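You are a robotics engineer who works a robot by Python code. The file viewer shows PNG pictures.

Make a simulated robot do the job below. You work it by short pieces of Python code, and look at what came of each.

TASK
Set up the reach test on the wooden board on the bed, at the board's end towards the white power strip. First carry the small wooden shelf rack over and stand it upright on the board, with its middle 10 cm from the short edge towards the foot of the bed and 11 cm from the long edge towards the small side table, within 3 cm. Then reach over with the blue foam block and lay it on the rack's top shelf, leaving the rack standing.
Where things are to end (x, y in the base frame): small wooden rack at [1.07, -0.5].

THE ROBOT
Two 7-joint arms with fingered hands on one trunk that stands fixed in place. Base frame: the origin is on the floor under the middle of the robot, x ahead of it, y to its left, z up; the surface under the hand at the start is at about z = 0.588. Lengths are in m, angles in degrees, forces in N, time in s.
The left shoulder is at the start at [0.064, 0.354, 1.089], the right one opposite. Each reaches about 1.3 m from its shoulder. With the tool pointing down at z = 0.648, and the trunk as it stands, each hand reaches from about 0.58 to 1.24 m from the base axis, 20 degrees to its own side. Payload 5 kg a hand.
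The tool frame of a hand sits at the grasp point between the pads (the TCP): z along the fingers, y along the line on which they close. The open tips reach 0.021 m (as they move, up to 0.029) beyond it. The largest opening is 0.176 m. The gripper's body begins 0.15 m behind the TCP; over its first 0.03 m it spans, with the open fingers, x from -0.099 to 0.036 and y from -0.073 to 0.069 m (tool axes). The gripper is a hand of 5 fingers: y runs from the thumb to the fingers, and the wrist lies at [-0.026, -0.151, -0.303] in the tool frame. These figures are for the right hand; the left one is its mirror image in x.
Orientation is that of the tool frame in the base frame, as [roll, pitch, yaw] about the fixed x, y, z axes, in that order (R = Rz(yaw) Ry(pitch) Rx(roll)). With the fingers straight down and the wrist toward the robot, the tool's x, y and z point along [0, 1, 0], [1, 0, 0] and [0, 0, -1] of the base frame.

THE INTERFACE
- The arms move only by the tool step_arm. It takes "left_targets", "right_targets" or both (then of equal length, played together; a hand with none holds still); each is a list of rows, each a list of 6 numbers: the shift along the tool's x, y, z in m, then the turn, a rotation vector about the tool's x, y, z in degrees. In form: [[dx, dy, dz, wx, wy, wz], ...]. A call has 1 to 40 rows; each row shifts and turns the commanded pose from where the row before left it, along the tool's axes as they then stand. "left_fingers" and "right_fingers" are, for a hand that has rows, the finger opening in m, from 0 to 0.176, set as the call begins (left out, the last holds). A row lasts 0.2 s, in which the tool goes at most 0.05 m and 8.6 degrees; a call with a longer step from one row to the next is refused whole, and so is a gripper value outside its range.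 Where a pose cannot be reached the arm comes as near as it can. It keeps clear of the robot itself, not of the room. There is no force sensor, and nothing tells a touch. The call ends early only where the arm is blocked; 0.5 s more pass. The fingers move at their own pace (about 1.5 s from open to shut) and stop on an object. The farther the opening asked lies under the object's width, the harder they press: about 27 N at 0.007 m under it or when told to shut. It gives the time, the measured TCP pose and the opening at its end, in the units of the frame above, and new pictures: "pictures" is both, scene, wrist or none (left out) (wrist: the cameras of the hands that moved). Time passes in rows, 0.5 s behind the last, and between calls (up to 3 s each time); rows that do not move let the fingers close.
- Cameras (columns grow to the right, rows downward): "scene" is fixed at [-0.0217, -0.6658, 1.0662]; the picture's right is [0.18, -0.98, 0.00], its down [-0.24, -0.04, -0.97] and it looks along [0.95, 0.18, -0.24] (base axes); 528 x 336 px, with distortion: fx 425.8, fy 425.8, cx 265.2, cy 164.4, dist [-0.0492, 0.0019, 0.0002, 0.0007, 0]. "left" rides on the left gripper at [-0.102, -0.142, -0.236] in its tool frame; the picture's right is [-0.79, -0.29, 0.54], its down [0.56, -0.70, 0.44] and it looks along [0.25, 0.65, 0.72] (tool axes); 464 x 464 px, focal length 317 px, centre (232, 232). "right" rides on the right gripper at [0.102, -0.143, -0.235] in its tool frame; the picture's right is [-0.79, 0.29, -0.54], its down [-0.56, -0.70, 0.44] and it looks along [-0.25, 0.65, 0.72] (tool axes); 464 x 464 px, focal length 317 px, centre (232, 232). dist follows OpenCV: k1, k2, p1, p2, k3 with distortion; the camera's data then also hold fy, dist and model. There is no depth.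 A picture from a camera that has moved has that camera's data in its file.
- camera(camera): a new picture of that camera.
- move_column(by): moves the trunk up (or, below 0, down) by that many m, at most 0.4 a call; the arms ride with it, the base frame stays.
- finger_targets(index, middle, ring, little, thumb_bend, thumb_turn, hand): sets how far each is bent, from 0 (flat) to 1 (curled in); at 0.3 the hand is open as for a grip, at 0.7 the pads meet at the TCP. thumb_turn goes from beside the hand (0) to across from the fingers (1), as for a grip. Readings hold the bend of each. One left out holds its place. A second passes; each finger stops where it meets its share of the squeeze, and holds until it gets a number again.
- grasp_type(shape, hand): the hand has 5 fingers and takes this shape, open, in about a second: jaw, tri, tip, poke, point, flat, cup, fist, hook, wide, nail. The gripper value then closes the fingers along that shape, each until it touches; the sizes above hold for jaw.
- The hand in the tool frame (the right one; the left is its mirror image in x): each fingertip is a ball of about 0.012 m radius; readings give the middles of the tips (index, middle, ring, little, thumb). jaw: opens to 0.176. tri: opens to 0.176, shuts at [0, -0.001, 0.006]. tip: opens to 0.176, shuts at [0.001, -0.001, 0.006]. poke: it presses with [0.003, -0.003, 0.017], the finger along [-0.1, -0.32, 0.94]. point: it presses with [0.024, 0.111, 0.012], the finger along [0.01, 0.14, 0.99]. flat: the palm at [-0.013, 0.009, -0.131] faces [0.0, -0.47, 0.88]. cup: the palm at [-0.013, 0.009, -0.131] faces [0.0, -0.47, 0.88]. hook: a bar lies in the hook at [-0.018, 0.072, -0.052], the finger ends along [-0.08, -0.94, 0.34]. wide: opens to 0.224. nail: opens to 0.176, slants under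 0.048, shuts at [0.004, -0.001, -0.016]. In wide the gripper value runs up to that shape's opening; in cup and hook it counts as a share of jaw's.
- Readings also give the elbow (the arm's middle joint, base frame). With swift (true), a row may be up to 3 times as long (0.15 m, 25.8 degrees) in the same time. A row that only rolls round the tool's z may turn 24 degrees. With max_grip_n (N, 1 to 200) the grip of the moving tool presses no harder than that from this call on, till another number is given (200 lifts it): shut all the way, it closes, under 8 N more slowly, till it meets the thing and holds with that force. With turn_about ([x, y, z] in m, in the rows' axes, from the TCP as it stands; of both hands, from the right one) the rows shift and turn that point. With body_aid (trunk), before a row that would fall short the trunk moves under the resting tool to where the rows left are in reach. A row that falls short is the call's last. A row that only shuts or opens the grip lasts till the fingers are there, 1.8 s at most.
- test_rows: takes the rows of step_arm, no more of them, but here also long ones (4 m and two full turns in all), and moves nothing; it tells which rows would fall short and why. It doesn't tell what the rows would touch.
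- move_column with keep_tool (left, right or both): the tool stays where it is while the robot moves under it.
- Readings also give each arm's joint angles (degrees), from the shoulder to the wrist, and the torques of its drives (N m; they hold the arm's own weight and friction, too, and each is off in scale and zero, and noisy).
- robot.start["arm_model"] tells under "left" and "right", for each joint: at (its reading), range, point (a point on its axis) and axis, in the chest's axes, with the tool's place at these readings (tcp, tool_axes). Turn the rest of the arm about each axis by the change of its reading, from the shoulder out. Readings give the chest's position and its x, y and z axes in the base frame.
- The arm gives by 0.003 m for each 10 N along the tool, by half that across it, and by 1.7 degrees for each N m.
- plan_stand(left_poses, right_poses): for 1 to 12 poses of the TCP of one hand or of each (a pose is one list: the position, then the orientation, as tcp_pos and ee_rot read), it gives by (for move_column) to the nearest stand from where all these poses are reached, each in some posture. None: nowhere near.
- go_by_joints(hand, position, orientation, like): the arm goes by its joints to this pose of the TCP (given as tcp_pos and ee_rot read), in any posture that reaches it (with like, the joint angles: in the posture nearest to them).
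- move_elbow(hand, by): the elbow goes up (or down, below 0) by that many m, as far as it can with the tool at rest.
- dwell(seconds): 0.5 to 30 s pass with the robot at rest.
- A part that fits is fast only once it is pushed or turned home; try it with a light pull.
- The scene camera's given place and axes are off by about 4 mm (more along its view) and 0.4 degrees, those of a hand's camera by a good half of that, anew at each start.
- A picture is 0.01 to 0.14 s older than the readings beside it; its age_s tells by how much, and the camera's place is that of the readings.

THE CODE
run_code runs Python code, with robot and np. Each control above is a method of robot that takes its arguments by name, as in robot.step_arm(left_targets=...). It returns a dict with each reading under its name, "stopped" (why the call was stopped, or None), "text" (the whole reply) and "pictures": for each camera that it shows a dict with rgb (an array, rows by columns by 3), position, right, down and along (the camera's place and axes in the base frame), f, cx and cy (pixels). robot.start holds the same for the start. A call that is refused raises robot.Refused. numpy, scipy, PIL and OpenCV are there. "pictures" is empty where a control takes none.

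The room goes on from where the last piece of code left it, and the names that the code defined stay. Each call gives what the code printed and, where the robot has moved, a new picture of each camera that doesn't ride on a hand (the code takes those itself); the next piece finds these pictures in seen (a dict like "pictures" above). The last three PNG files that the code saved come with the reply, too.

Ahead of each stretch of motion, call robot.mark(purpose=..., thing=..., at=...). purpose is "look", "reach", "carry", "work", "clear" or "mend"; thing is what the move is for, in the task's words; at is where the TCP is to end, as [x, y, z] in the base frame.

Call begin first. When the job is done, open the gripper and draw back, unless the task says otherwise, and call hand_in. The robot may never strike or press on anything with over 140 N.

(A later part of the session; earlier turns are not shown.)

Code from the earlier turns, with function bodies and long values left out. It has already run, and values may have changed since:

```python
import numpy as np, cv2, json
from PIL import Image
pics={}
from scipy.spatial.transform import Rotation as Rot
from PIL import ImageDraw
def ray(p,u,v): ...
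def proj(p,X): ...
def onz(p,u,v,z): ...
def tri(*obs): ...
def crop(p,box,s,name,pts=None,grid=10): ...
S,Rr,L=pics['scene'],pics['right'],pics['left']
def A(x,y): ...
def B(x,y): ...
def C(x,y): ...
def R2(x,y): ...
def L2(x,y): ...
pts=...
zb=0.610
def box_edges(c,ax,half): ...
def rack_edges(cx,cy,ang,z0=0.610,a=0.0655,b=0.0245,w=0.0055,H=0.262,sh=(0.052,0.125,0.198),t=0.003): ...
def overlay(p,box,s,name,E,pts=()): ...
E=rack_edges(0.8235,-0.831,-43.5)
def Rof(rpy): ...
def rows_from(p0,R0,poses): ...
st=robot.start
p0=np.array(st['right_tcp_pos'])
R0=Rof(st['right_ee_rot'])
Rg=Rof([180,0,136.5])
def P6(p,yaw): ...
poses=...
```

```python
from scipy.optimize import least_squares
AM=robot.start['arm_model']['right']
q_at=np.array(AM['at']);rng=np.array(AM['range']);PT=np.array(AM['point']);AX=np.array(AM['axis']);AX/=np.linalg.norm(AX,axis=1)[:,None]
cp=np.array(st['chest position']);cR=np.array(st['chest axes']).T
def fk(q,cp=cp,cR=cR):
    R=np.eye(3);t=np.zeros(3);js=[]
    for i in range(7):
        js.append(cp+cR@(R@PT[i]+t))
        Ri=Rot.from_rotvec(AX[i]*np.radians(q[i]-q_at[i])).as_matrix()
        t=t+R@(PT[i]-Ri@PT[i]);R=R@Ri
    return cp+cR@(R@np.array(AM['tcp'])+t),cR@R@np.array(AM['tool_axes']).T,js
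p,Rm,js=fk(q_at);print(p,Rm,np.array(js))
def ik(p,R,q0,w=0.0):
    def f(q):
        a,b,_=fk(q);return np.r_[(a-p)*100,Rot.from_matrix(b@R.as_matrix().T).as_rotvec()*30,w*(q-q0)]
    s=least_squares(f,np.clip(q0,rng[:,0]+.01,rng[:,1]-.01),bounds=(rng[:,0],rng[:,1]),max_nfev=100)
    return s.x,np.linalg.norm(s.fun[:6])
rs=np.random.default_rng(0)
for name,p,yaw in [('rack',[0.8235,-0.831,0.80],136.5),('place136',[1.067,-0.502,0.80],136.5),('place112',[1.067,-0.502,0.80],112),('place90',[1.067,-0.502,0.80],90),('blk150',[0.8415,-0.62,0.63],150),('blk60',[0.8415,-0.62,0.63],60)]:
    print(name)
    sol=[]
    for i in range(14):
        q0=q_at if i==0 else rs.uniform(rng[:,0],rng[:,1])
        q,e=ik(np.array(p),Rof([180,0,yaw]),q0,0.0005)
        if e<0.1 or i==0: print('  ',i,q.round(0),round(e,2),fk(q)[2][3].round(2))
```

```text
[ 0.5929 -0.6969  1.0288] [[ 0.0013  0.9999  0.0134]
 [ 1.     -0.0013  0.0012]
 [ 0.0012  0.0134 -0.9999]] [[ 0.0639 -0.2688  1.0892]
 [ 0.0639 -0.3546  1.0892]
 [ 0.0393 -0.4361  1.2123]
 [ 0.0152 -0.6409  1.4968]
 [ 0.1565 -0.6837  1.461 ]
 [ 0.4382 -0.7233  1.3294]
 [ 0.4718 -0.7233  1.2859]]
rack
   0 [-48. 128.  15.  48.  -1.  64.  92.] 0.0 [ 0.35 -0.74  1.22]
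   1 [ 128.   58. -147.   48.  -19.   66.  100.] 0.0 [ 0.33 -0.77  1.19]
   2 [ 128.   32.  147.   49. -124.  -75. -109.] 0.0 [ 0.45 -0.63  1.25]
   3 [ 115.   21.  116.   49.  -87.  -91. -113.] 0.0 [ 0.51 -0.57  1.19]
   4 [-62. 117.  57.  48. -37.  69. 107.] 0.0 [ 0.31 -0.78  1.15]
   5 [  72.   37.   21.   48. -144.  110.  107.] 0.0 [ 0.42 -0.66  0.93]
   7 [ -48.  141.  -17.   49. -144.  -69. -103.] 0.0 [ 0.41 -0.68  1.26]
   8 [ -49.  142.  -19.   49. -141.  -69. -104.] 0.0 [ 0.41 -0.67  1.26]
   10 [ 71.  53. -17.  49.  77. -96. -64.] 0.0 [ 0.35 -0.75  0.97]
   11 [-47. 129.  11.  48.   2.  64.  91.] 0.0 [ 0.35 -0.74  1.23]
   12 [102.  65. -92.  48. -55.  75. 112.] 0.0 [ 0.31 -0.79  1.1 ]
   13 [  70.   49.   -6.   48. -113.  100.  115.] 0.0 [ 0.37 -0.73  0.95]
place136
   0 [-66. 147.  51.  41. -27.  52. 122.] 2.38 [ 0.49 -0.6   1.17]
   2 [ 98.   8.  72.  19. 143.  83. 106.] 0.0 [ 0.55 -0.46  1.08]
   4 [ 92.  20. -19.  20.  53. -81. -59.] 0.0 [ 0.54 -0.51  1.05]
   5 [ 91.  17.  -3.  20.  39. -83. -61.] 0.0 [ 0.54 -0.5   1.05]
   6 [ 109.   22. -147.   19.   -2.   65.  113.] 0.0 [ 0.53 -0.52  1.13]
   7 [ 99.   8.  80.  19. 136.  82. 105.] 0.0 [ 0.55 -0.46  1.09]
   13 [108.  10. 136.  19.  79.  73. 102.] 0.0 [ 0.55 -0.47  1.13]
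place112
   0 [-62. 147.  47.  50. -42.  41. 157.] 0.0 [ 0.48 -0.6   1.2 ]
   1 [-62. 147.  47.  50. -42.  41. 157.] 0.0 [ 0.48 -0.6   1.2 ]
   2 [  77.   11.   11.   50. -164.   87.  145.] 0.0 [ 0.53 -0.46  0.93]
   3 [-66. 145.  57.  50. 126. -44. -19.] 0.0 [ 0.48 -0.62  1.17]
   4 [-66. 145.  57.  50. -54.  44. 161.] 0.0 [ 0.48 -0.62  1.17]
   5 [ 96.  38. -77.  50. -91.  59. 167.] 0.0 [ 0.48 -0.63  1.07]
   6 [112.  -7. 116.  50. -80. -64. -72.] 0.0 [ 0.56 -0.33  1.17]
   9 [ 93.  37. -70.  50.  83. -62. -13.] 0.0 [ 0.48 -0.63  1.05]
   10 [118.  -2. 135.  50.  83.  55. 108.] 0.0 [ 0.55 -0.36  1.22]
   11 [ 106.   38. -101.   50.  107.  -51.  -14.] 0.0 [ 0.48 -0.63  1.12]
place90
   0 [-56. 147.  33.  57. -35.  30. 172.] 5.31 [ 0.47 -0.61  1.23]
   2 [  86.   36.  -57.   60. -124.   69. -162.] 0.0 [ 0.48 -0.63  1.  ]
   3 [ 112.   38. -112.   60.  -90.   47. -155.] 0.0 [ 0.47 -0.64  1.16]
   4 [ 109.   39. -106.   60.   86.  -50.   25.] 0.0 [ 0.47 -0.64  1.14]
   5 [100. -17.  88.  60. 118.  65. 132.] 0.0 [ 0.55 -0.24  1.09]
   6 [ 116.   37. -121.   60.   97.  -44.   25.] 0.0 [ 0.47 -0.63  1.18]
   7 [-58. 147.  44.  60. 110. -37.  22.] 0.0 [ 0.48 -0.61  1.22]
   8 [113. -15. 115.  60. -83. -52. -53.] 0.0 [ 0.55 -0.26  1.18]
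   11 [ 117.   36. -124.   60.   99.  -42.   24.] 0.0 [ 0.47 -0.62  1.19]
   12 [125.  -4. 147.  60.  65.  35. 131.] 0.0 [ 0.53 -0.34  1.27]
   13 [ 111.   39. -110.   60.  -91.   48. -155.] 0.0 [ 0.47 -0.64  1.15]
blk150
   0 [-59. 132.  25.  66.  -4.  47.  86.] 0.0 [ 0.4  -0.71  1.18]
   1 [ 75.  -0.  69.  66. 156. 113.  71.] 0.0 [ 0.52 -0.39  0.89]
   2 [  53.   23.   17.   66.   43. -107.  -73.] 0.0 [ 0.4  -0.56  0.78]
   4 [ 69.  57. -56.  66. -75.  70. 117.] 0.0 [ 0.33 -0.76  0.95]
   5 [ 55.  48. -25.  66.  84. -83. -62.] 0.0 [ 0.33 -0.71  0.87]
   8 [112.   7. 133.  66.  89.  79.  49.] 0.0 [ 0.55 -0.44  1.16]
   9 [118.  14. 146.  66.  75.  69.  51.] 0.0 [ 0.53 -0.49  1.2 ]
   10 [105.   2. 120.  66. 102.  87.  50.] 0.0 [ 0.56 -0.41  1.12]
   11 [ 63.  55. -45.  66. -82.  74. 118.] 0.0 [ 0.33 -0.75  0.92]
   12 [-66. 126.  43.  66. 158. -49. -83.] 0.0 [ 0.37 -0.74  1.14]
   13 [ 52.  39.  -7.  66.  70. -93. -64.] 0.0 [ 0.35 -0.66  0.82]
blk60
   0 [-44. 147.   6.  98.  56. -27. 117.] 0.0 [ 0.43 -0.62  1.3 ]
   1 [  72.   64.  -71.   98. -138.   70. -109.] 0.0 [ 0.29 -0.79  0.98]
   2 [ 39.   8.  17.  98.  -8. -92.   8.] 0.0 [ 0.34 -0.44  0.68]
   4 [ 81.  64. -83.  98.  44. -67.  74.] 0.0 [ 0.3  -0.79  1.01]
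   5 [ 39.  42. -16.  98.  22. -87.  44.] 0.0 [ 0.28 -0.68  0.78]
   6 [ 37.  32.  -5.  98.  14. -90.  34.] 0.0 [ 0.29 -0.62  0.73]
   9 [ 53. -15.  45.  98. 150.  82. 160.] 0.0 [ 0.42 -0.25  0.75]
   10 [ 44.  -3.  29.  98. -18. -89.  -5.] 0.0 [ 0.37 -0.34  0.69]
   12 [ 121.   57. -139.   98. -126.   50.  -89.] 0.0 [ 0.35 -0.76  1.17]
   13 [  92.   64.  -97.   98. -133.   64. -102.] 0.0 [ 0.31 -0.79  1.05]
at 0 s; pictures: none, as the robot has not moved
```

```python
for yaw in [120,116,112,108,102]:
  for ex in [0,0.015]:
    Q=Rof([180,0,yaw]);Qb=Rof([180,0,150])
    t=np.array([1.067+ex,-0.502])
    poses=[([0.8235,-0.831,0.93],Rg),([0.8235,-0.831,0.803],Rg),([0.8235,-0.831,0.865],Rg),([*t,0.865],Q),([*t,0.803],Q),([*t,0.92],Q),([0.86,-0.61,0.88],Qb),([0.8415,-0.62,0.635],Qb),([0.86,-0.61,0.88],Qb),([*t,0.92],Q),([*t,0.83],Q),([*t,0.92],Q)]
    print(yaw,ex,robot.test_rows(right_targets=rows_from(p0,R0,poses))['text'].split('\n')[0])
robot.mark(purpose='reach',thing='small wooden shelf rack',at=[0.8235,-0.831,0.803])
r=robot.grasp_type(shape='tri',hand='right')
print(r['text'])
p=robot.camera(camera='right')['pictures']['right']
Image.fromarray(p['rgb']).resize((928,928),Image.LANCZOS).save('r.png')
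```

```text
120 0 every row is in reach
120 0.015 right hand would fall short: row 4, 5, 6, 10, 11, 12 (row 4: joint 1, 2 at its end (1 is at the shoulder); short by 0.012 m and 0.0 degrees; another posture of the arm reaches the last pose; with body_aid the robot looks for a place from which the rows are in reach)
116 0 every row is in reach
116 0.015 right hand would fall short: row 5 (row 5: joint 1, 2 at its end (1 is at the shoulder); short by 0.021 m and 0.0 degrees; another posture of the arm reaches the last pose; with body_aid the robot looks for a place from which the rows are in reach)
112 0 every row is in reach
112 0.015 every row is in reach
108 0 every row is in reach
108 0.015 every row is in reach
102 0 right hand would fall short: row 4, 5, 6, 10, 11, 12 (row 4: joint 2, 7 at its end (1 is at the shoulder); short by 0.01 m and 1.0 degrees; another posture of the arm reaches the last pose; with body_aid the robot looks for a place from which the rows are in reach)
102 0.015 right hand would fall short: row 4, 5, 6, 10, 11, 12 (row 4: joint 2, 7 at its end (1 is at the shoulder); short by 0.01 m and 1.0 degrees; another posture of the arm reaches the last pose; with body_aid the robot looks for a place from which the rows are in reach)
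clock: 0.9
left_tcp_pos: [0.7565, -0.1039, 0.9284]
left_ee_rot: [-179.9, 0.0, 90.0]
left_grip_width: 0.1752
left_shape: jaw
left_bend: [0.3, 0.3, 0.3, 0.3, 0.3, 0.97]
left_fingertips: [[-0.0114, 0.0996, 0.0056], [0.0184, 0.1003, 0.0067], [0.0489, 0.1012, 0.0001], [0.0753, 0.0982, -0.032], [0.0006, -0.1007, 0.0038]]
left_joint angles: [85.6, -2.0, -56.1, 96.4, 33.4, -116.7, 66.8]
left_joint torques: [51.25, -6.06, 28.21, 13.73, -5.32, 2.96, 0.16]
left_elbow: [0.5518, 0.308, 0.9821]
right_tcp_pos: [0.6082, -0.6964, 1.0188]
right_ee_rot: [-179.9, 0.0, 89.8]
right_grip_width: 0.1741
right_shape: tri
right_bend: [0.31, 0.3, 0.93, 0.93, 0.31, 0.97]
right_fingertips: [[0.0151, 0.0994, 0.006], [-0.0144, 0.1001, 0.0067], [-0.044, -0.0137, -0.089], [-0.064, -0.0164, -0.099], [-0.0005, -0.1006, 0.0042]]
right_joint angles: [21.4, 147.2, -28.1, 115.2, -28.0, 27.9, 164.7]
right_joint torques: [42.28, 50.72, 20.49, -29.8, 1.03, -4.11, -0.04]
right_elbow: [0.018, -0.6359, 1.4966]
trunk travel left (down, up): [-0.25, 0.551]
chest position: [0.0599, -0.0004, 1.0917]
chest axes: [[0.9817, -0.0002, -0.1907], [0.0002, 1.0, 0.0001], [0.1907, -0.0001, 0.9817]]
at 1 s; pictures: scene, r.png
```

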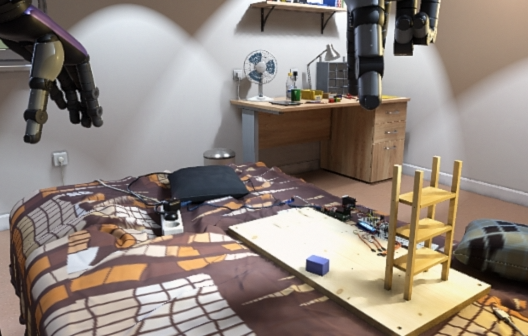

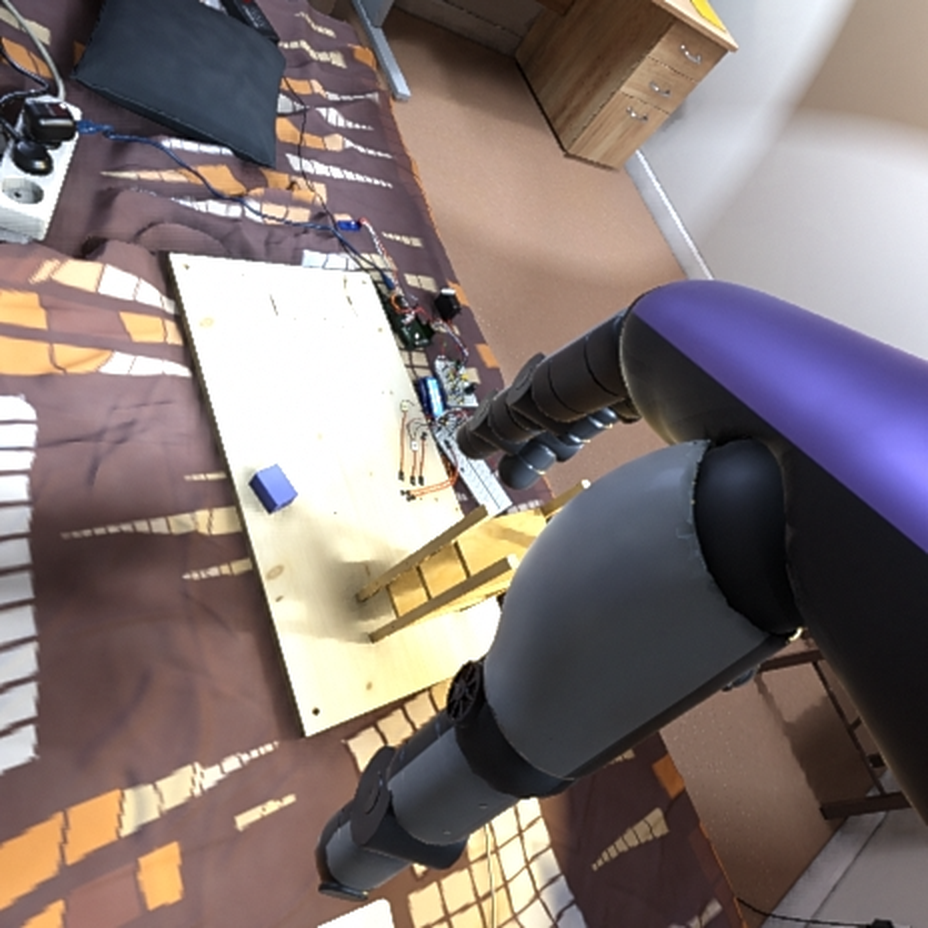

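```python
from scipy.spatial.transform import Slerp
from scipy.interpolate import PchipInterpolator
last=r
def cur(): return np.array(last['right_tcp_pos']),Rof(last['right_ee_rot'])
def path(way,v=0.035,w=6.5,rad=0.04,start=None):
    """way: [(pos,Rot)]; rounded corners, eased speed"""
    p,R=start or cur()
    P=[p]+[np.array(a,float) for a,b in way];Q=[R]+[b for a,b in way]
    seg=[max(np.linalg.norm(P[i+1]-P[i])/v,np.degrees((Q[i].inv()*Q[i+1]).magnitude())/w,1e-3) for i in range(len(way))]
    s=np.r_[0,np.cumsum(seg)]
    N=2000;ss=np.linspace(0,s[-1],N)
    X=np.stack([np.interp(ss,s,[a[k] for a in P]) for k in range(3)],1)
    RV=np.array([(Q[0].inv()*q).as_rotvec() for q in Q]);W=np.stack([np.interp(ss,s,RV[:,k]) for k in range(3)],1)
    Y=np.c_[X,W];h=int(min(rad/v/s[-1]*N,N//3))
    if h>1 and len(way)>1:
        pad=np.r_[2*Y[0]-Y[h:0:-1],Y,2*Y[-1]-Y[-2:-h-2:-1]]
        ker=np.ones(2*h+1)/(2*h+1);Y=np.stack([np.convolve(pad[:,k],ker,'valid') for k in range(6)],1)
    n=int(np.ceil(s[-1]+2));sp=np.minimum(1,np.minimum(np.arange(1,n+1),np.arange(n,0,-1))/3.);u=np.cumsum(sp)/sp.sum()
    out=[]
    for t in u:
        y=np.array([np.interp(t*s[-1],ss,Y[:,k]) for k in range(6)]);out.append((y[:3],Q[0]*Rot.from_rotvec(y[3:])))
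    return out
def go(poses,**kw):
    global last
    p,R=cur();rows=rows_from(p,R,poses)
    last=robot.step_arm(right_targets=rows,**kw);show();return last
def show():
    print('stopped:',last['stopped'])
    for k in ['clock','right_tcp_pos','right_ee_rot','right_grip_width','right_bend','right_fingertips','right_joint angles','right_joint torques','right_elbow','chest position']: print(' ',k,last[k])
def chk(poses):
    p,R=cur();print(len(poses),robot.test_rows(right_targets=rows_from(p,R,poses))['text'].split('\n')[0])
rc=np.array([0.8235,-0.831,0]);gx=Rg.apply([1,0,0])
g=rc+0.012*gx+[0,0,0.810]
pl=path([(g+[-0.03,0.02,0.165],Rof([180,0,130])),(g+[0,0,0.115],Rg)])
chk(pl)
robot.mark(purpose='reach',thing='small wooden shelf rack',at=[float(x) for x in g])
go(pl,right_fingers=0.11,pictures='both')
W=last['pictures']['right'];S1=last['pictures']['scene']
E=rack_edges(0.8235,-0.831,-43.5,H=0.260,sh=(0.0525,0.1225,0.1925))
overlay(W,(0,0,464,464),2,'a.png',[])
overlay(W,(60,170,300,410),5,'b.png',E)
overlay(S1,(330,60,500,310),5,'c.png',E)
```

```text
10 every row is in reach
stopped: None
  clock 4.4
  right_tcp_pos [0.8146, -0.8212, 0.9265]
  right_ee_rot [-179.9, 0.2, 136.7]
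  right_grip_width 0.1106
  right_bend [0.45, 0.45, 0.95, 0.96, 0.45, 0.99]
  right_fingertips [[0.0152, 0.0668, 0.0072], [-0.0154, 0.0675, 0.0068], [-0.0446, -0.0128, -0.097], [-0.0642, -0.0146, -0.1074], [-0.0009, -0.0697, 0.0055]]
  right_joint angles [-32.3, 127.0, 12.3, 53.0, -9.5, 69.5, 100.5]
  right_joint torques [85.55, 53.79, 23.32, -24.37, 5.9, -0.74, 0.28]
  right_elbow [0.3002, -0.7466, 1.2884]
  chest position [0.0607, 0.0003, 1.0909]
at 4 s; pictures: scene, a.png, b.png, c.png
```

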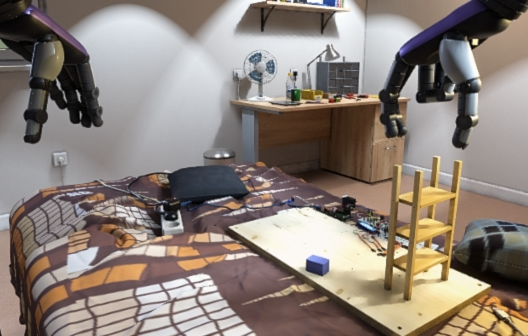

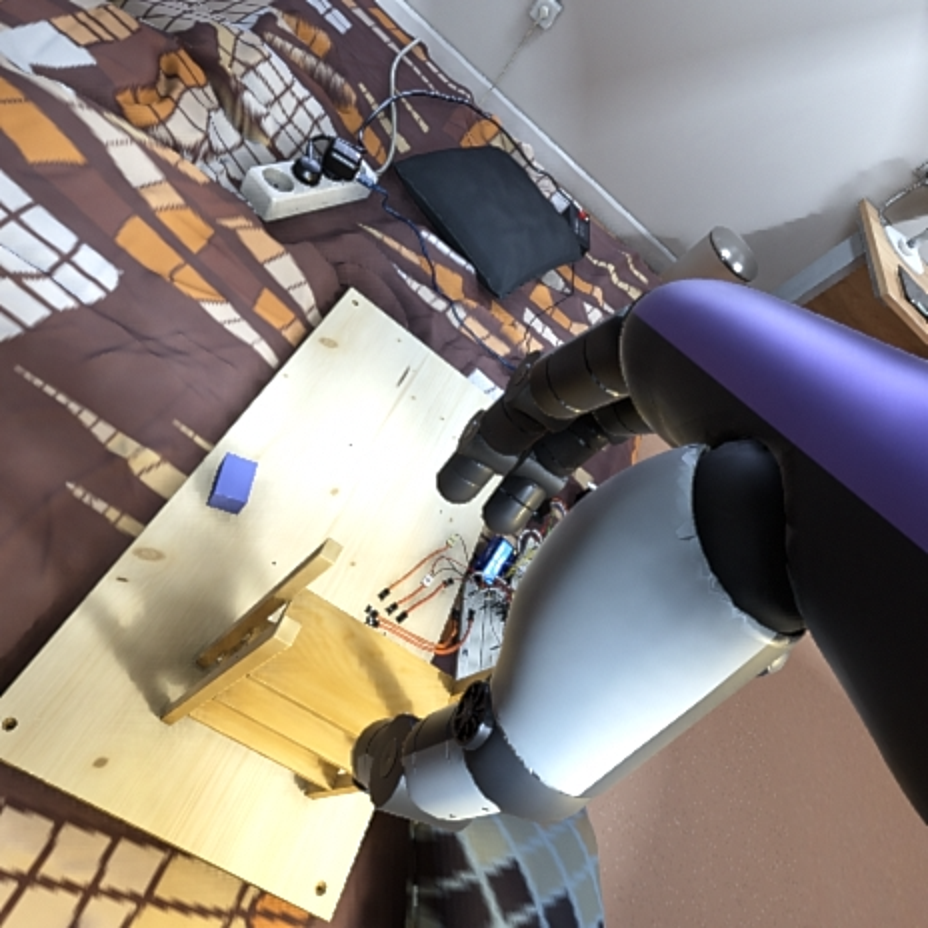

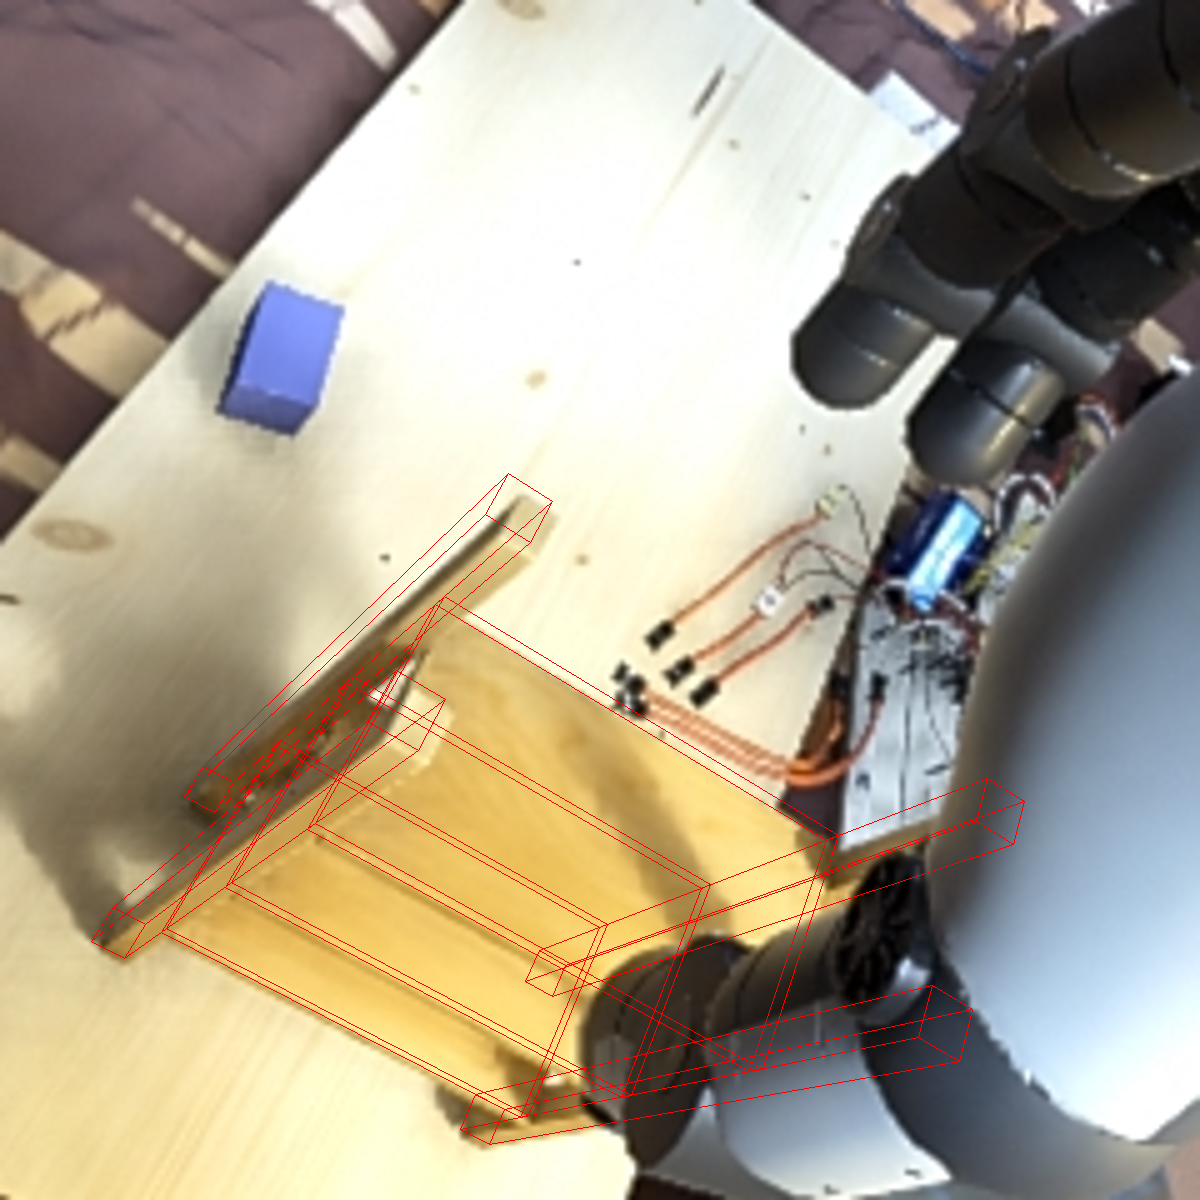

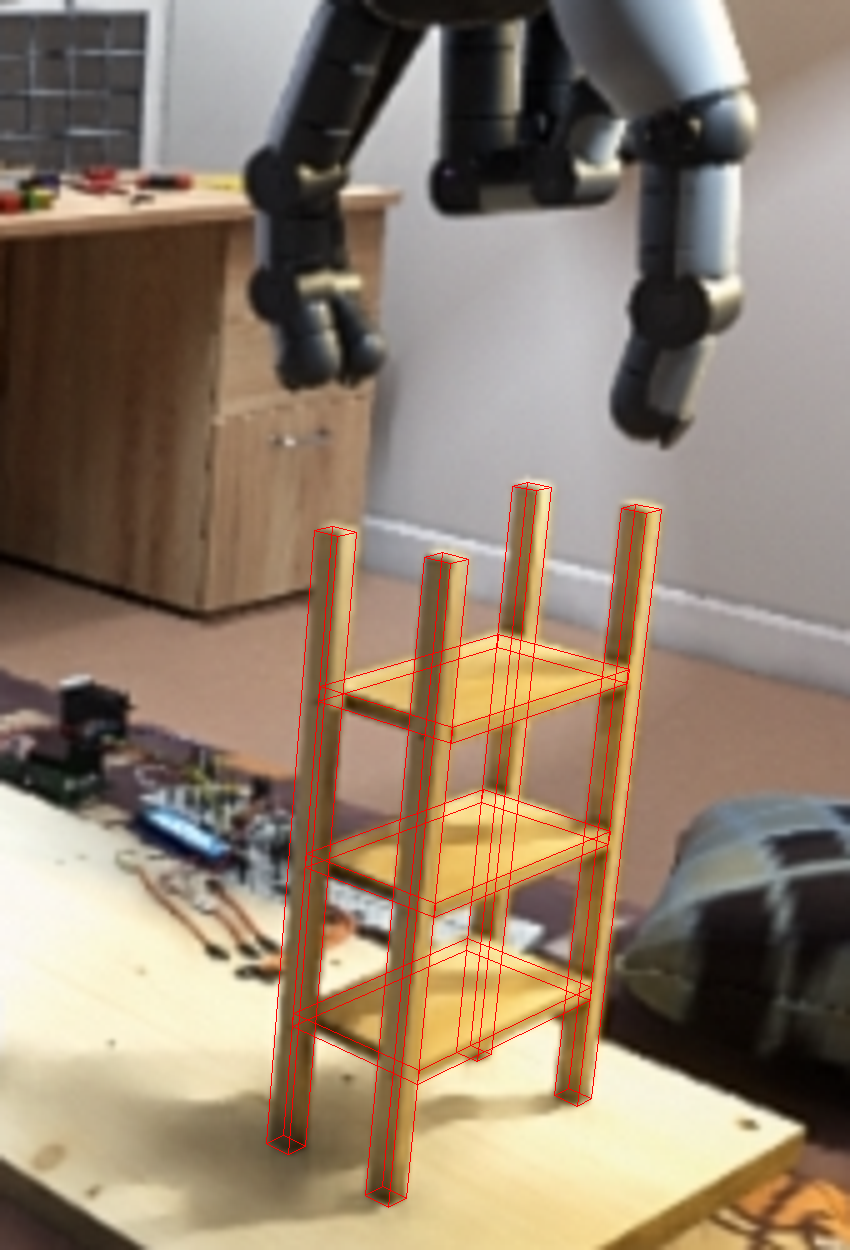

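```python
def Wp(x,y): return (W,60+x/5-.5,170+y/5-.5)
def W2(x,y): return (W,x/2-.5,y/2-.5)
crop(W,(125,260,195,335),14,'a.png')
crop(W,(95,218,140,265),20,'b.png')
for k,o in {'hole near':W2(10,724),'knot near':W2(100,763),'speck':Wp(385,557),'knot big':Wp(72,535),'knot mid':Wp(537,378),'hole farleft':W2(354,303),'knot far':W2(328,343),'post1 top':Wp(531,521),'post2 top':Wp(424,723),'blk a':Wp(272,281),'blk b':Wp(344,308),'blk c':Wp(315,403),'blk d':Wp(236,376)}.items():
    print(k,'all',*tri(*pts[k],o),'wrist only',*tri(pts[k][1],o),'S+W',*tri(pts[k][0],o))
```

```text
hole near all [ 0.6633 -0.7778  0.6065] [0.0017, 0.0032, 0.0021] wrist only [ 0.6645 -0.778   0.5964] [0.0011, 0.0011] S+W [ 0.6633 -0.7794  0.608 ] [0.0008, 0.0008]
knot near all [ 0.7118 -0.8205  0.607 ] [0.0016, 0.0033, 0.0025] wrist only [ 0.7139 -0.8215  0.5958] [0.0015, 0.0015] S+W [ 0.7114 -0.822   0.6087] [0.0011, 0.0011]
speck all [ 0.8702 -0.6982  0.6083] [0.0018, 0.0027, 0.0027] wrist only [ 0.8751 -0.6976  0.5971] [0.0007, 0.0007] S+W [ 0.8699 -0.6997  0.6097] [0.0017, 0.0017]
knot big all [ 0.7684 -0.6718  0.6075] [0.0016, 0.0027, 0.0025] wrist only [ 0.771  -0.6707  0.5978] [0.0011, 0.0011] S+W [ 0.768  -0.6733  0.6088] [0.0015, 0.0015]
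knot mid all [ 0.9522 -0.634   0.6083] [0.0018, 0.0024, 0.0027] wrist only [ 0.9579 -0.6325  0.5981] [0.0007, 0.0007] S+W [ 0.9515 -0.6355  0.6096] [0.0019, 0.0019]
hole farleft all [ 1.0567 -0.3832  0.6087] [0.0019, 0.0012, 0.0031, 0.0041] wrist only [ 1.0588 -0.3813  0.6028] [0.0017, 0.0017] S+W [ 1.0533 -0.3849  0.6098] [0.0027, 0.0027]
knot far all [ 1.0016 -0.4463  0.6088] [0.0017, 0.0022, 0.0033, 0.0042] wrist only [ 1.0056 -0.4431  0.5998] [0.0017, 0.0017] S+W [ 0.999  -0.4479  0.6094] [0.0028, 0.0028]
post1 top all [ 0.794  -0.7694  0.87  ] [0.002, 0.0028, 0.002] wrist only [ 0.7975 -0.7697  0.8634] [0.0004, 0.0004] S+W [ 0.7942 -0.7705  0.8715] [0.0013, 0.0013]
post2 top all [ 0.7625 -0.804   0.8685] [0.0022, 0.0031, 0.0025] wrist only [ 0.7662 -0.8049  0.8605] [0.0006, 0.0006] S+W [ 0.762  -0.8053  0.8704] [0.0015, 0.0015]
blk a all [ 0.8432 -0.5956  0.6354] [0.002, 0.0033, 0.0023] wrist only [ 0.8476 -0.5928  0.6247] [0.0003, 0.0003] S+W [ 0.8431 -0.5975  0.6369] [0.0012, 0.0012]
blk b all [ 0.8673 -0.6087  0.6356] [0.0018, 0.0027, 0.0023] wrist only [ 0.8716 -0.6066  0.6261] [0.0005, 0.0005] S+W [ 0.867  -0.6103  0.6368] [0.0014, 0.0014]
blk c all [ 0.8474 -0.6461  0.6374] [0.0016, 0.0021, 0.0023] wrist only [ 0.8508 -0.645   0.6291] [0.0006, 0.0006] S+W [ 0.8472 -0.6473  0.6384] [0.0016, 0.0016]
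blk d all [ 0.8214 -0.6334  0.6378] [0.0017, 0.0028, 0.002] wrist only [ 0.825  -0.6316  0.6285] [0.0002, 0.0002] S+W [ 0.8219 -0.6347  0.6389] [0.0011, 0.0011]
at 4 s; pictures: a.png, b.png
```

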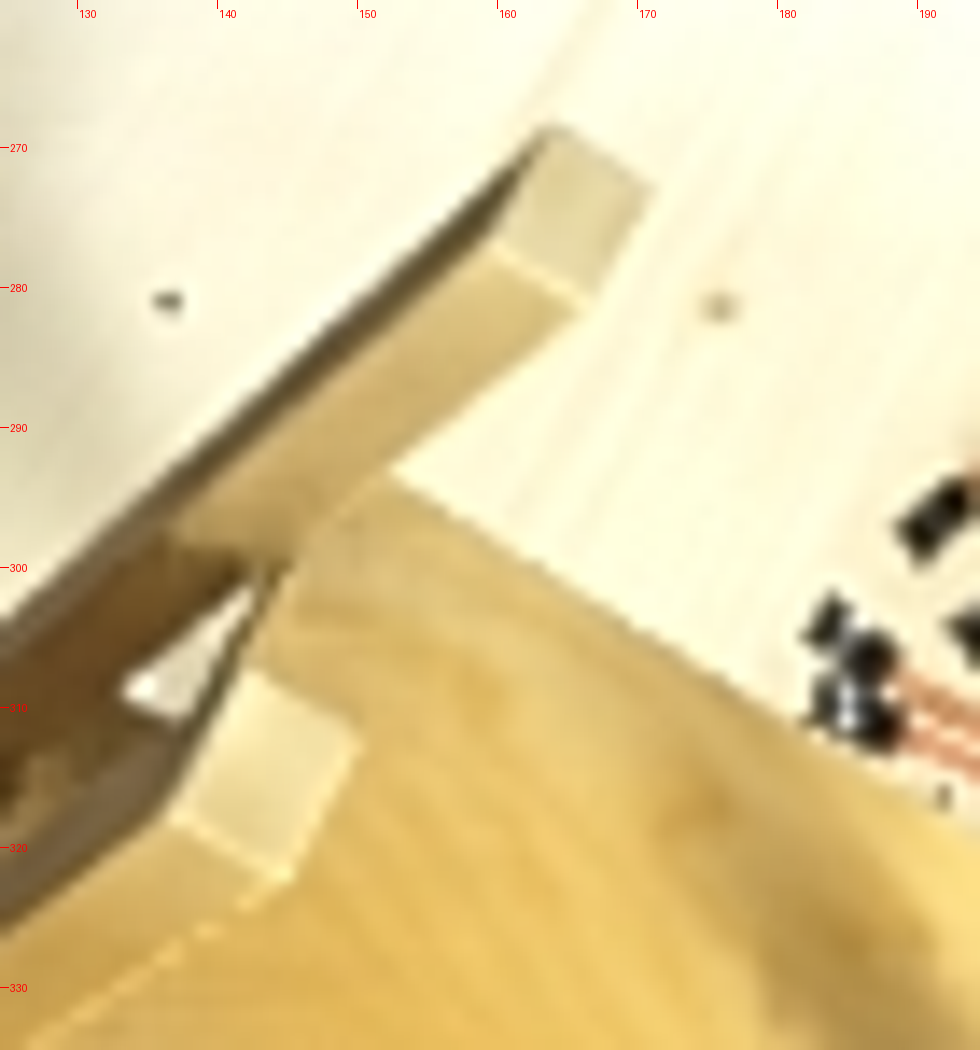

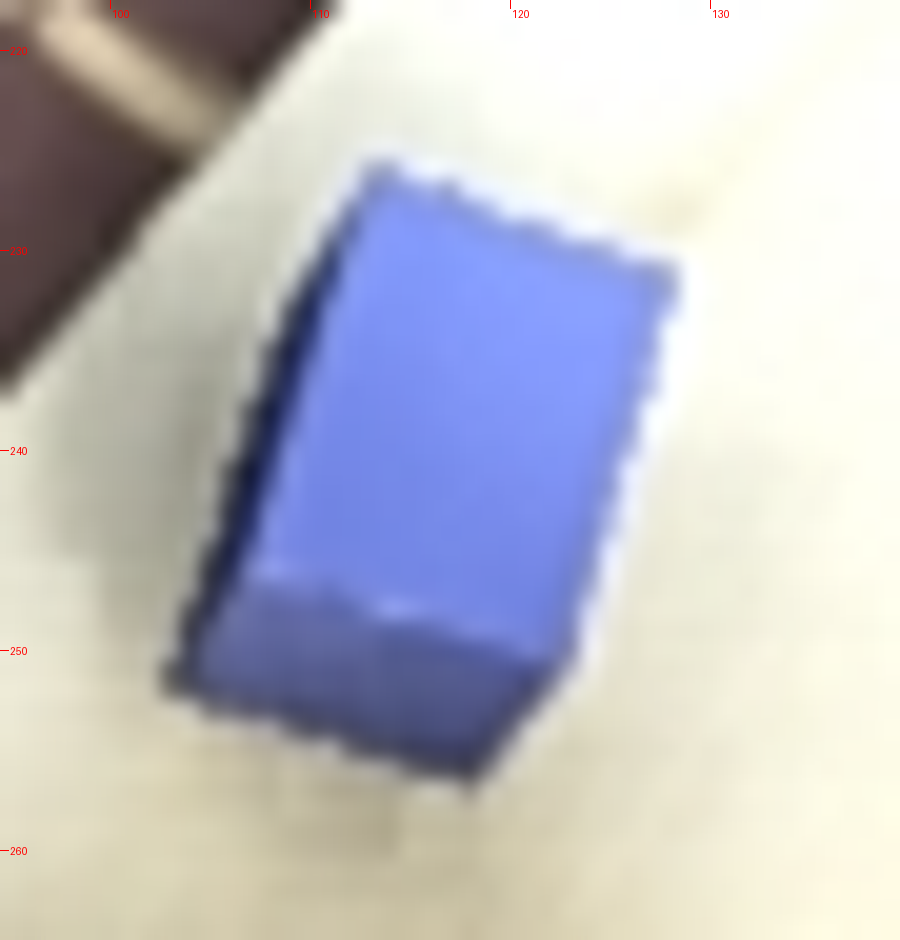

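```python
def tips(r,h='right'):
    return np.array(r[h+'_tcp_pos'])+Rof(r[h+'_ee_rot']).apply(np.array(r[h+'_fingertips']))
def circ(p,box,s,name,pts,rad=0.012):
    im=Image.fromarray(p['rgb']).crop(box); im=im.resize((im.width*s,im.height*s),Image.BICUBIC)
    im=Image.fromarray((255*(np.array(im)/255.)**0.6).astype('uint8'))
    d=ImageDraw.Draw(im)
    for P in pts:
        X,Y=(proj(p,P)-np.array(box[:2])+.5)*s; rr=rad*p['f']/((P-p['position'])@p['along'])*s
        d.ellipse([X-rr,Y-rr,X+rr,Y+rr],outline='red');d.ellipse([X-2,Y-2,X+2,Y+2],outline='red')
    im.save(name)
r1=last
circ(S1,(370,100,490,160),10,'a.png',tips(r1))
circ(S1,(10,90,120,155),10,'b.png',tips(r1,'left'))
circ(W,(160,200,290,420),5,'c.png',tips(r1))
```

```text
at 4 s; pictures: a.png, b.png, c.png
```

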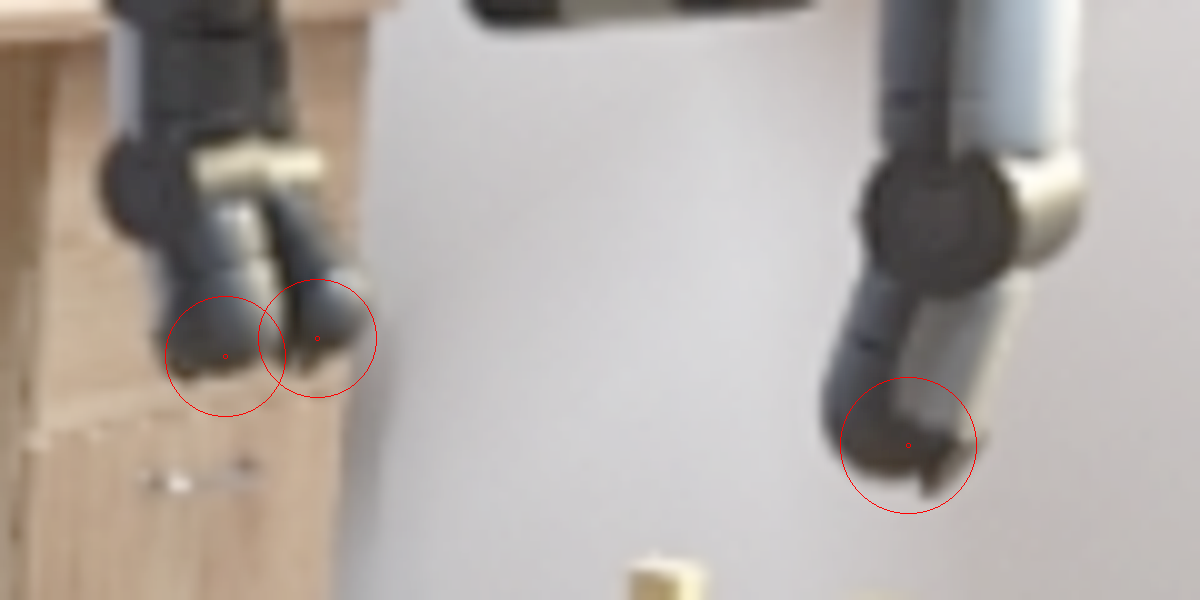

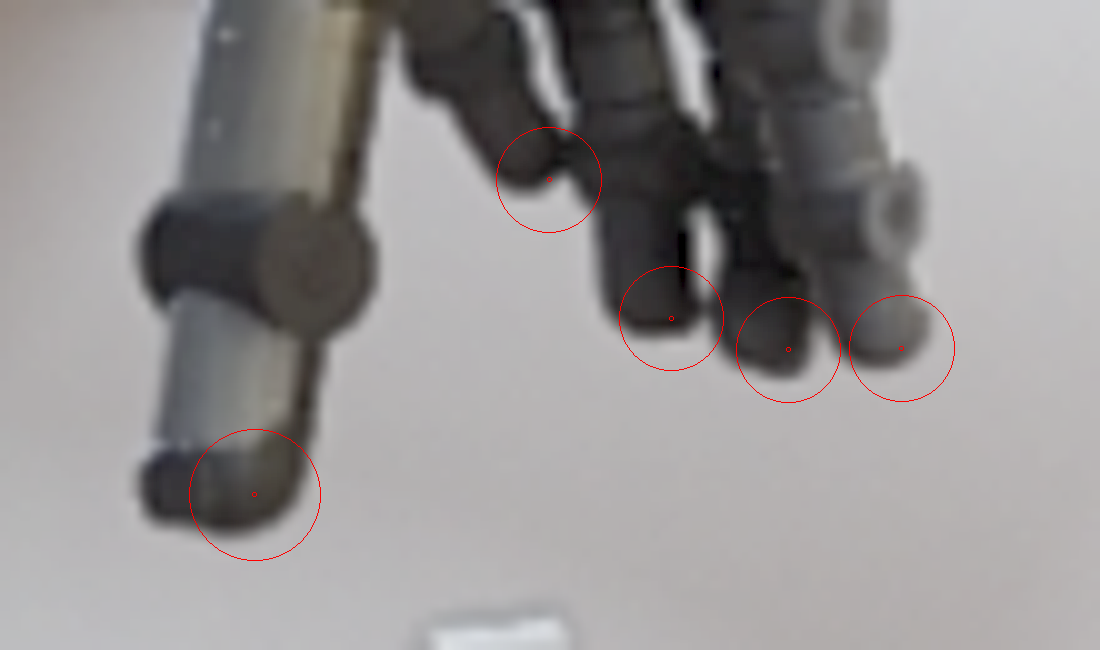

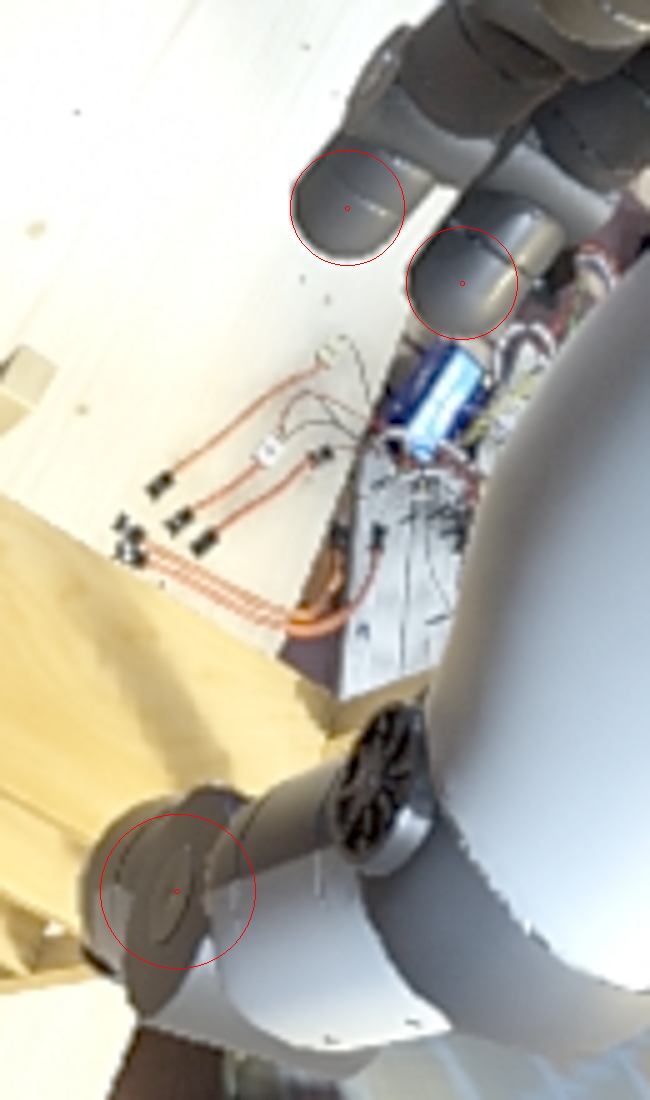

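```python
obs={k:list(v) for k,v in pts.items() if 'foot' not in k and 'low' not in k}
for k,o in {'hole near':W2(10,724),'knot near':W2(100,763),'speck':Wp(385,557),'knot big':Wp(72,535),'knot mid':Wp(537,378),'hole farleft':W2(354,303),'knot far':W2(328,343),
  'post1 top':(W,125+568/14-.5,260+215/14-.5),'post2 top':(W,125+265/14-.5,260+777/14-.5),'blk a':(W,95+372/20-.5,218+163/20-.5),'blk b':(W,95+675/20-.5,218+268/20-.5),'blk c':(W,95+572/20-.5,218+665/20-.5),'blk d':(W,95+248/20-.5,218+568/20-.5)}.items(): obs[k].append(o)
obs['hole R']=[A(717,868),W2(321,888)]
tr=tips(r1);tl=tips(r1,'left')
known=[(tr[0],(S,370+215/10-.5,100+323/10-.5)),(tr[1],(S,370+308/10-.5,100+304/10-.5)),(tr[4],(S,370+888/10-.5,100+411/10-.5)),
 (tl[4],(S,10+236/10-.5,90+468/10-.5)),(tl[0],(S,10+881/10-.5,90+321/10-.5)),(tl[1],(S,10+765/10-.5,90+328/10-.5)),(tl[2],(S,10+652/10-.5,90+290/10-.5)),
 (tr[0],(W,160+347/5-.5,200+204/5-.5)),(tr[1],(W,160+463/5-.5,200+283/5-.5))]
def adj(p,e):
    M=np.stack([p['right'],p['down'],p['along']],1);U,_,Vt=np.linalg.svd(M);M=U@Vt
    q=dict(p);q['position']=p['position']+M@e[:3];M2=M@Rot.from_rotvec(e[3:6]).as_matrix()
    q['right'],q['down'],q['along']=M2.T;return q
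names=list(obs)
def cams(x):
    return {id(S):adj(S,x[0:6]),id(L):adj(L,x[6:12]),id(Rr):adj(Rr,x[12:18]+x[18:24]),id(W):adj(W,x[12:18]+x[24:30])}
sig=np.r_[[.004,.004,.007],[np.radians(.4)]*3,[.0025]*3,[np.radians(.25)]*3,[.0025]*3,[np.radians(.25)]*3,[.0006]*3,[np.radians(.1)]*3,[.0006]*3,[np.radians(.1)]*3]
flat=[i for i,k in enumerate(names) if k.split()[0] in('hole','knot','speck','corner')]
def res(x):
    c=cams(x);X=x[30:].reshape(-1,3);r=[x[:30]/sig]
    for i,k in enumerate(names):
        for p,u,v in obs[k]: r.append((proj(c[id(p)],X[i])-[u,v])/0.5)
    for P,(p,u,v) in known: r.append((proj(c[id(p)],P)-[u,v])/0.9)
    r.append((X[flat,2]-X[flat,2].mean())/0.001)
    return np.concatenate(r)
x0=np.r_[np.zeros(30),np.concatenate([tri(*obs[k])[0] for k in names])]
s=least_squares(res,x0,x_scale=0.003);print(np.sqrt((s.fun**2).mean()),(s.x[:30]/sig).round(1))
X=dict(zip(names,s.x[30:].reshape(-1,3)))
for k in names: print(k,X[k])
eS,eL,eR=s.x[:6],s.x[6:12],s.x[12:18];CC=cams(s.x);Sc,Wc,Rc=CC[id(S)],CC[id(W)],CC[id(Rr)]
zb=np.mean([X[names[i]][2] for i in flat]);H=(X['post1 top'][2]+X['post2 top'][2])/2
print('zb',zb,'H',H-zb)
PP=[X['post1 top'],X['post2 top'],onz(Sc,*A(590,125)[1:],H),onz(Sc,*A(460,99)[1:],H)]
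FF=[onz(Sc,*a[1:],zb) for a in (A(166,893),A(284,957),A(507,838),A(392,787))]
print(np.array(PP),np.array(FF),np.mean(PP,0),np.mean(FF,0))
d=(FF[2]+FF[3]-FF[0]-FF[1])/2;print(np.degrees(np.arctan2(d[1],d[0])),np.linalg.norm(d))
print('corners',onz(Wc,*W2(352,286)[1:],zb),onz(Rc,*R2(371,274)[1:],zb),onz(Rc,*B(258,950)[1:],zb),onz(Wc,*W2(330,920)[1:],zb))
```

```text
0.3979696208290475 [-0.1  0.5  0.2 -0.7  0.5  0.3  0.4  0.6  0.2 -0.5  0.3  0.9 -0.1 -0.1
  0.3 -0.7  0.7 -0.5  0.5  0.2  0.   0.   0.6 -0.6 -0.5 -0.3  0.1 -0.3
 -0.3  0.4]
hole near [ 0.6645 -0.7807  0.6006]
knot near [ 0.7132 -0.8239  0.6006]
speck [ 0.8738 -0.701   0.6008]
knot big [ 0.7706 -0.6742  0.6008]
knot mid [ 0.9565 -0.6365  0.6008]
hole farleft [ 1.0604 -0.3848  0.601 ]
knot far [ 1.0046 -0.4484  0.6013]
corner farleft [ 1.0623 -0.3593  0.6006]
hole farright [ 1.2467 -0.5692  0.6007]
post1 top [ 0.7964 -0.772   0.865 ]
post2 top [ 0.7641 -0.8067  0.8636]
blk a [ 0.8449 -0.5977  0.6296]
blk b [ 0.8704 -0.6107  0.6291]
blk c [ 0.8516 -0.6488  0.6296]
blk d [ 0.8251 -0.6362  0.63  ]
hole R [ 0.8457 -0.9664  0.6006]
zb 0.6007714543527266 H 0.2635573202785262
[[ 0.7964 -0.772   0.865 ]
 [ 0.7641 -0.8067  0.8636]
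 [ 0.8572 -0.8976  0.8643]
 [ 0.89   -0.8621  0.8643]] [[ 0.7969 -0.7721  0.6008]
 [ 0.7616 -0.8069  0.6008]
 [ 0.8554 -0.8972  0.6008]
 [ 0.8884 -0.8627  0.6008]] [ 0.8269 -0.8346  0.8643] [ 0.8256 -0.8347  0.6008]
-44.29937355211176 0.12947193159175532
corners [ 1.0648 -0.3573  0.6008] [ 1.2731 -0.567   0.6008] [ 0.6393 -0.7818  0.6008] [ 0.8466 -0.9894  0.6008]
at 4 s; pictures: none, as the robot has not moved
```

```python
print(tri((Sc,380+160/12-.5,150+605/12-.5),(Rc,165+517/9-.5,240+264/9-.5)))
RK=dict(z0=0.601,a=0.0648,b=0.0243,w=0.0055,H=0.2635,sh=(0.053,0.124,0.195))
E=rack_edges(0.8262,-0.8346,-44.3,**RK)
overlay(adj(S1,eS),(380,150,470,230),12,'a.png',E)
overlay(Wc,(70,250,260,410),6,'b.png',E)
```

```text
(array([ 0.7938, -0.7687,  0.7947]), [0.0001, 0.0001])
at 4 s; pictures: a.png, b.png
```

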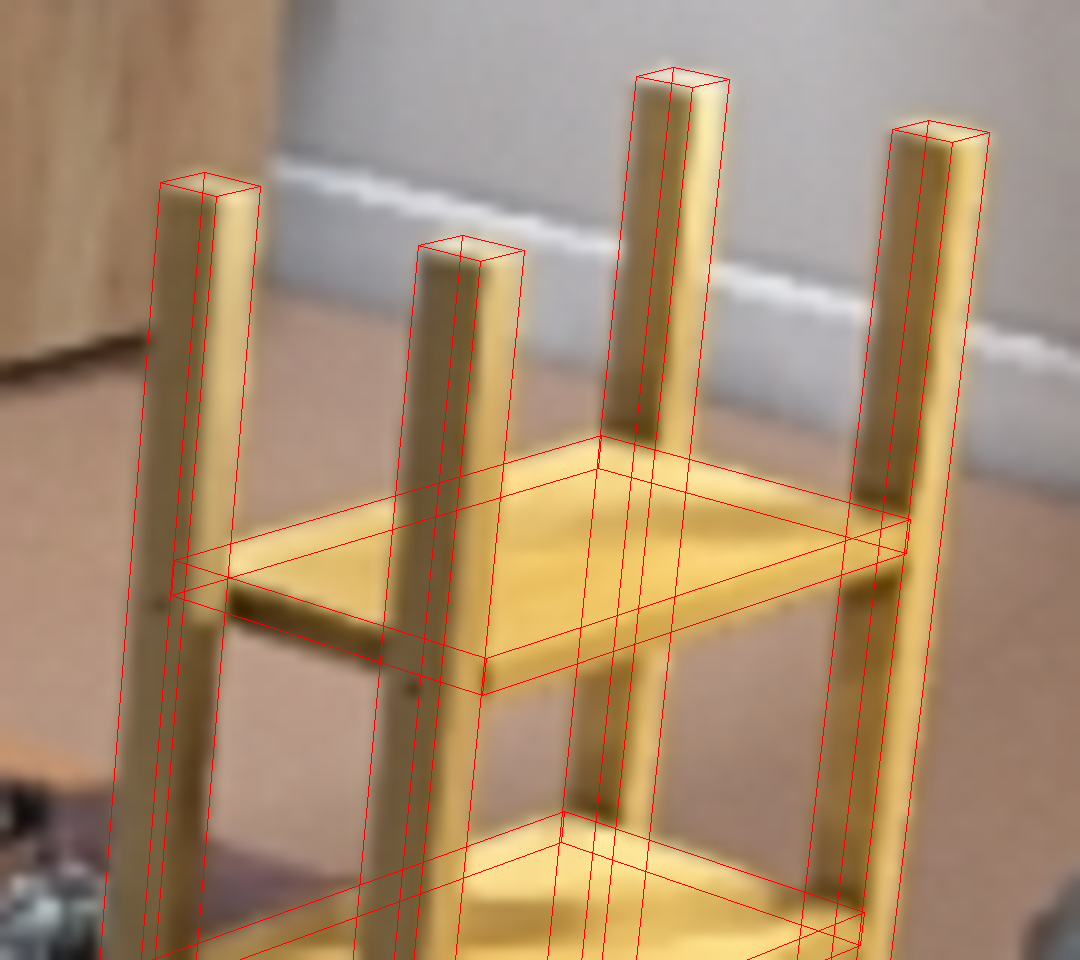

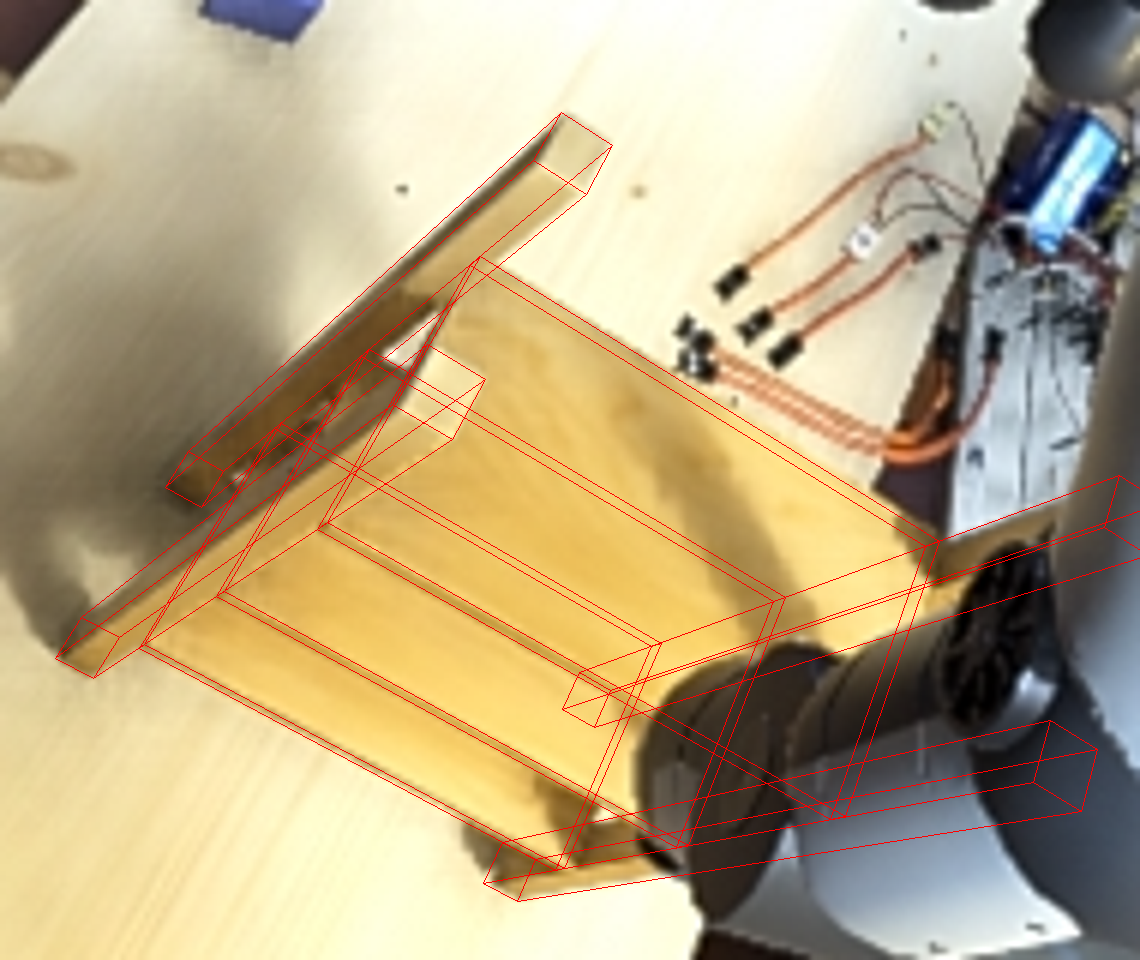

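```python
Rg=Rof([180,0,135.7]);gx=Rg.apply([1,0,0]);gy=Rg.apply([0,1,0])
rc=np.array([0.8262,-0.8346,0]);g=rc+0.011*gx+0.001*gy+[0,0,0.798]
robot.mark(purpose='reach',thing='small wooden shelf rack',at=[float(x) for x in g])
pl=path([(g+[0,0,0.08],Rg),(g,Rg)],v=0.025,rad=0.02)
chk(pl)
go(pl,right_fingers=0.088,pictures='both')
W3=adj(last['pictures']['right'],eR);S3=adj(last['pictures']['scene'],eS)
overlay(W3,(0,0,464,464),2,'a.png',[])
circ(S3,(350,100,490,240),7,'b.png',tips(last))
```

```text
8 every row is in reach
stopped: None
  clock 6.4
  right_tcp_pos [0.8168, -0.8266, 0.7999]
  right_ee_rot [180.0, -0.1, 135.7]
  right_grip_width 0.0867
  right_bend [0.5, 0.5, 0.95, 0.96, 0.5, 1.0]
  right_fingertips [[0.0153, 0.0565, 0.0077], [-0.0157, 0.0569, 0.0064], [-0.0432, -0.0118, -0.0967], [-0.0642, -0.0146, -0.1074], [-0.0004, -0.0577, 0.0055]]
  right_joint angles [-42.0, 123.8, 15.8, 55.1, -8.3, 61.4, 96.1]
  right_joint torques [87.6, 44.21, 23.59, -23.78, 5.45, -0.31, 0.08]
  right_elbow [0.3107, -0.7663, 1.2343]
  chest position [0.0607, 0.0004, 1.0904]
at 6 s; pictures: scene, a.png, b.png
```

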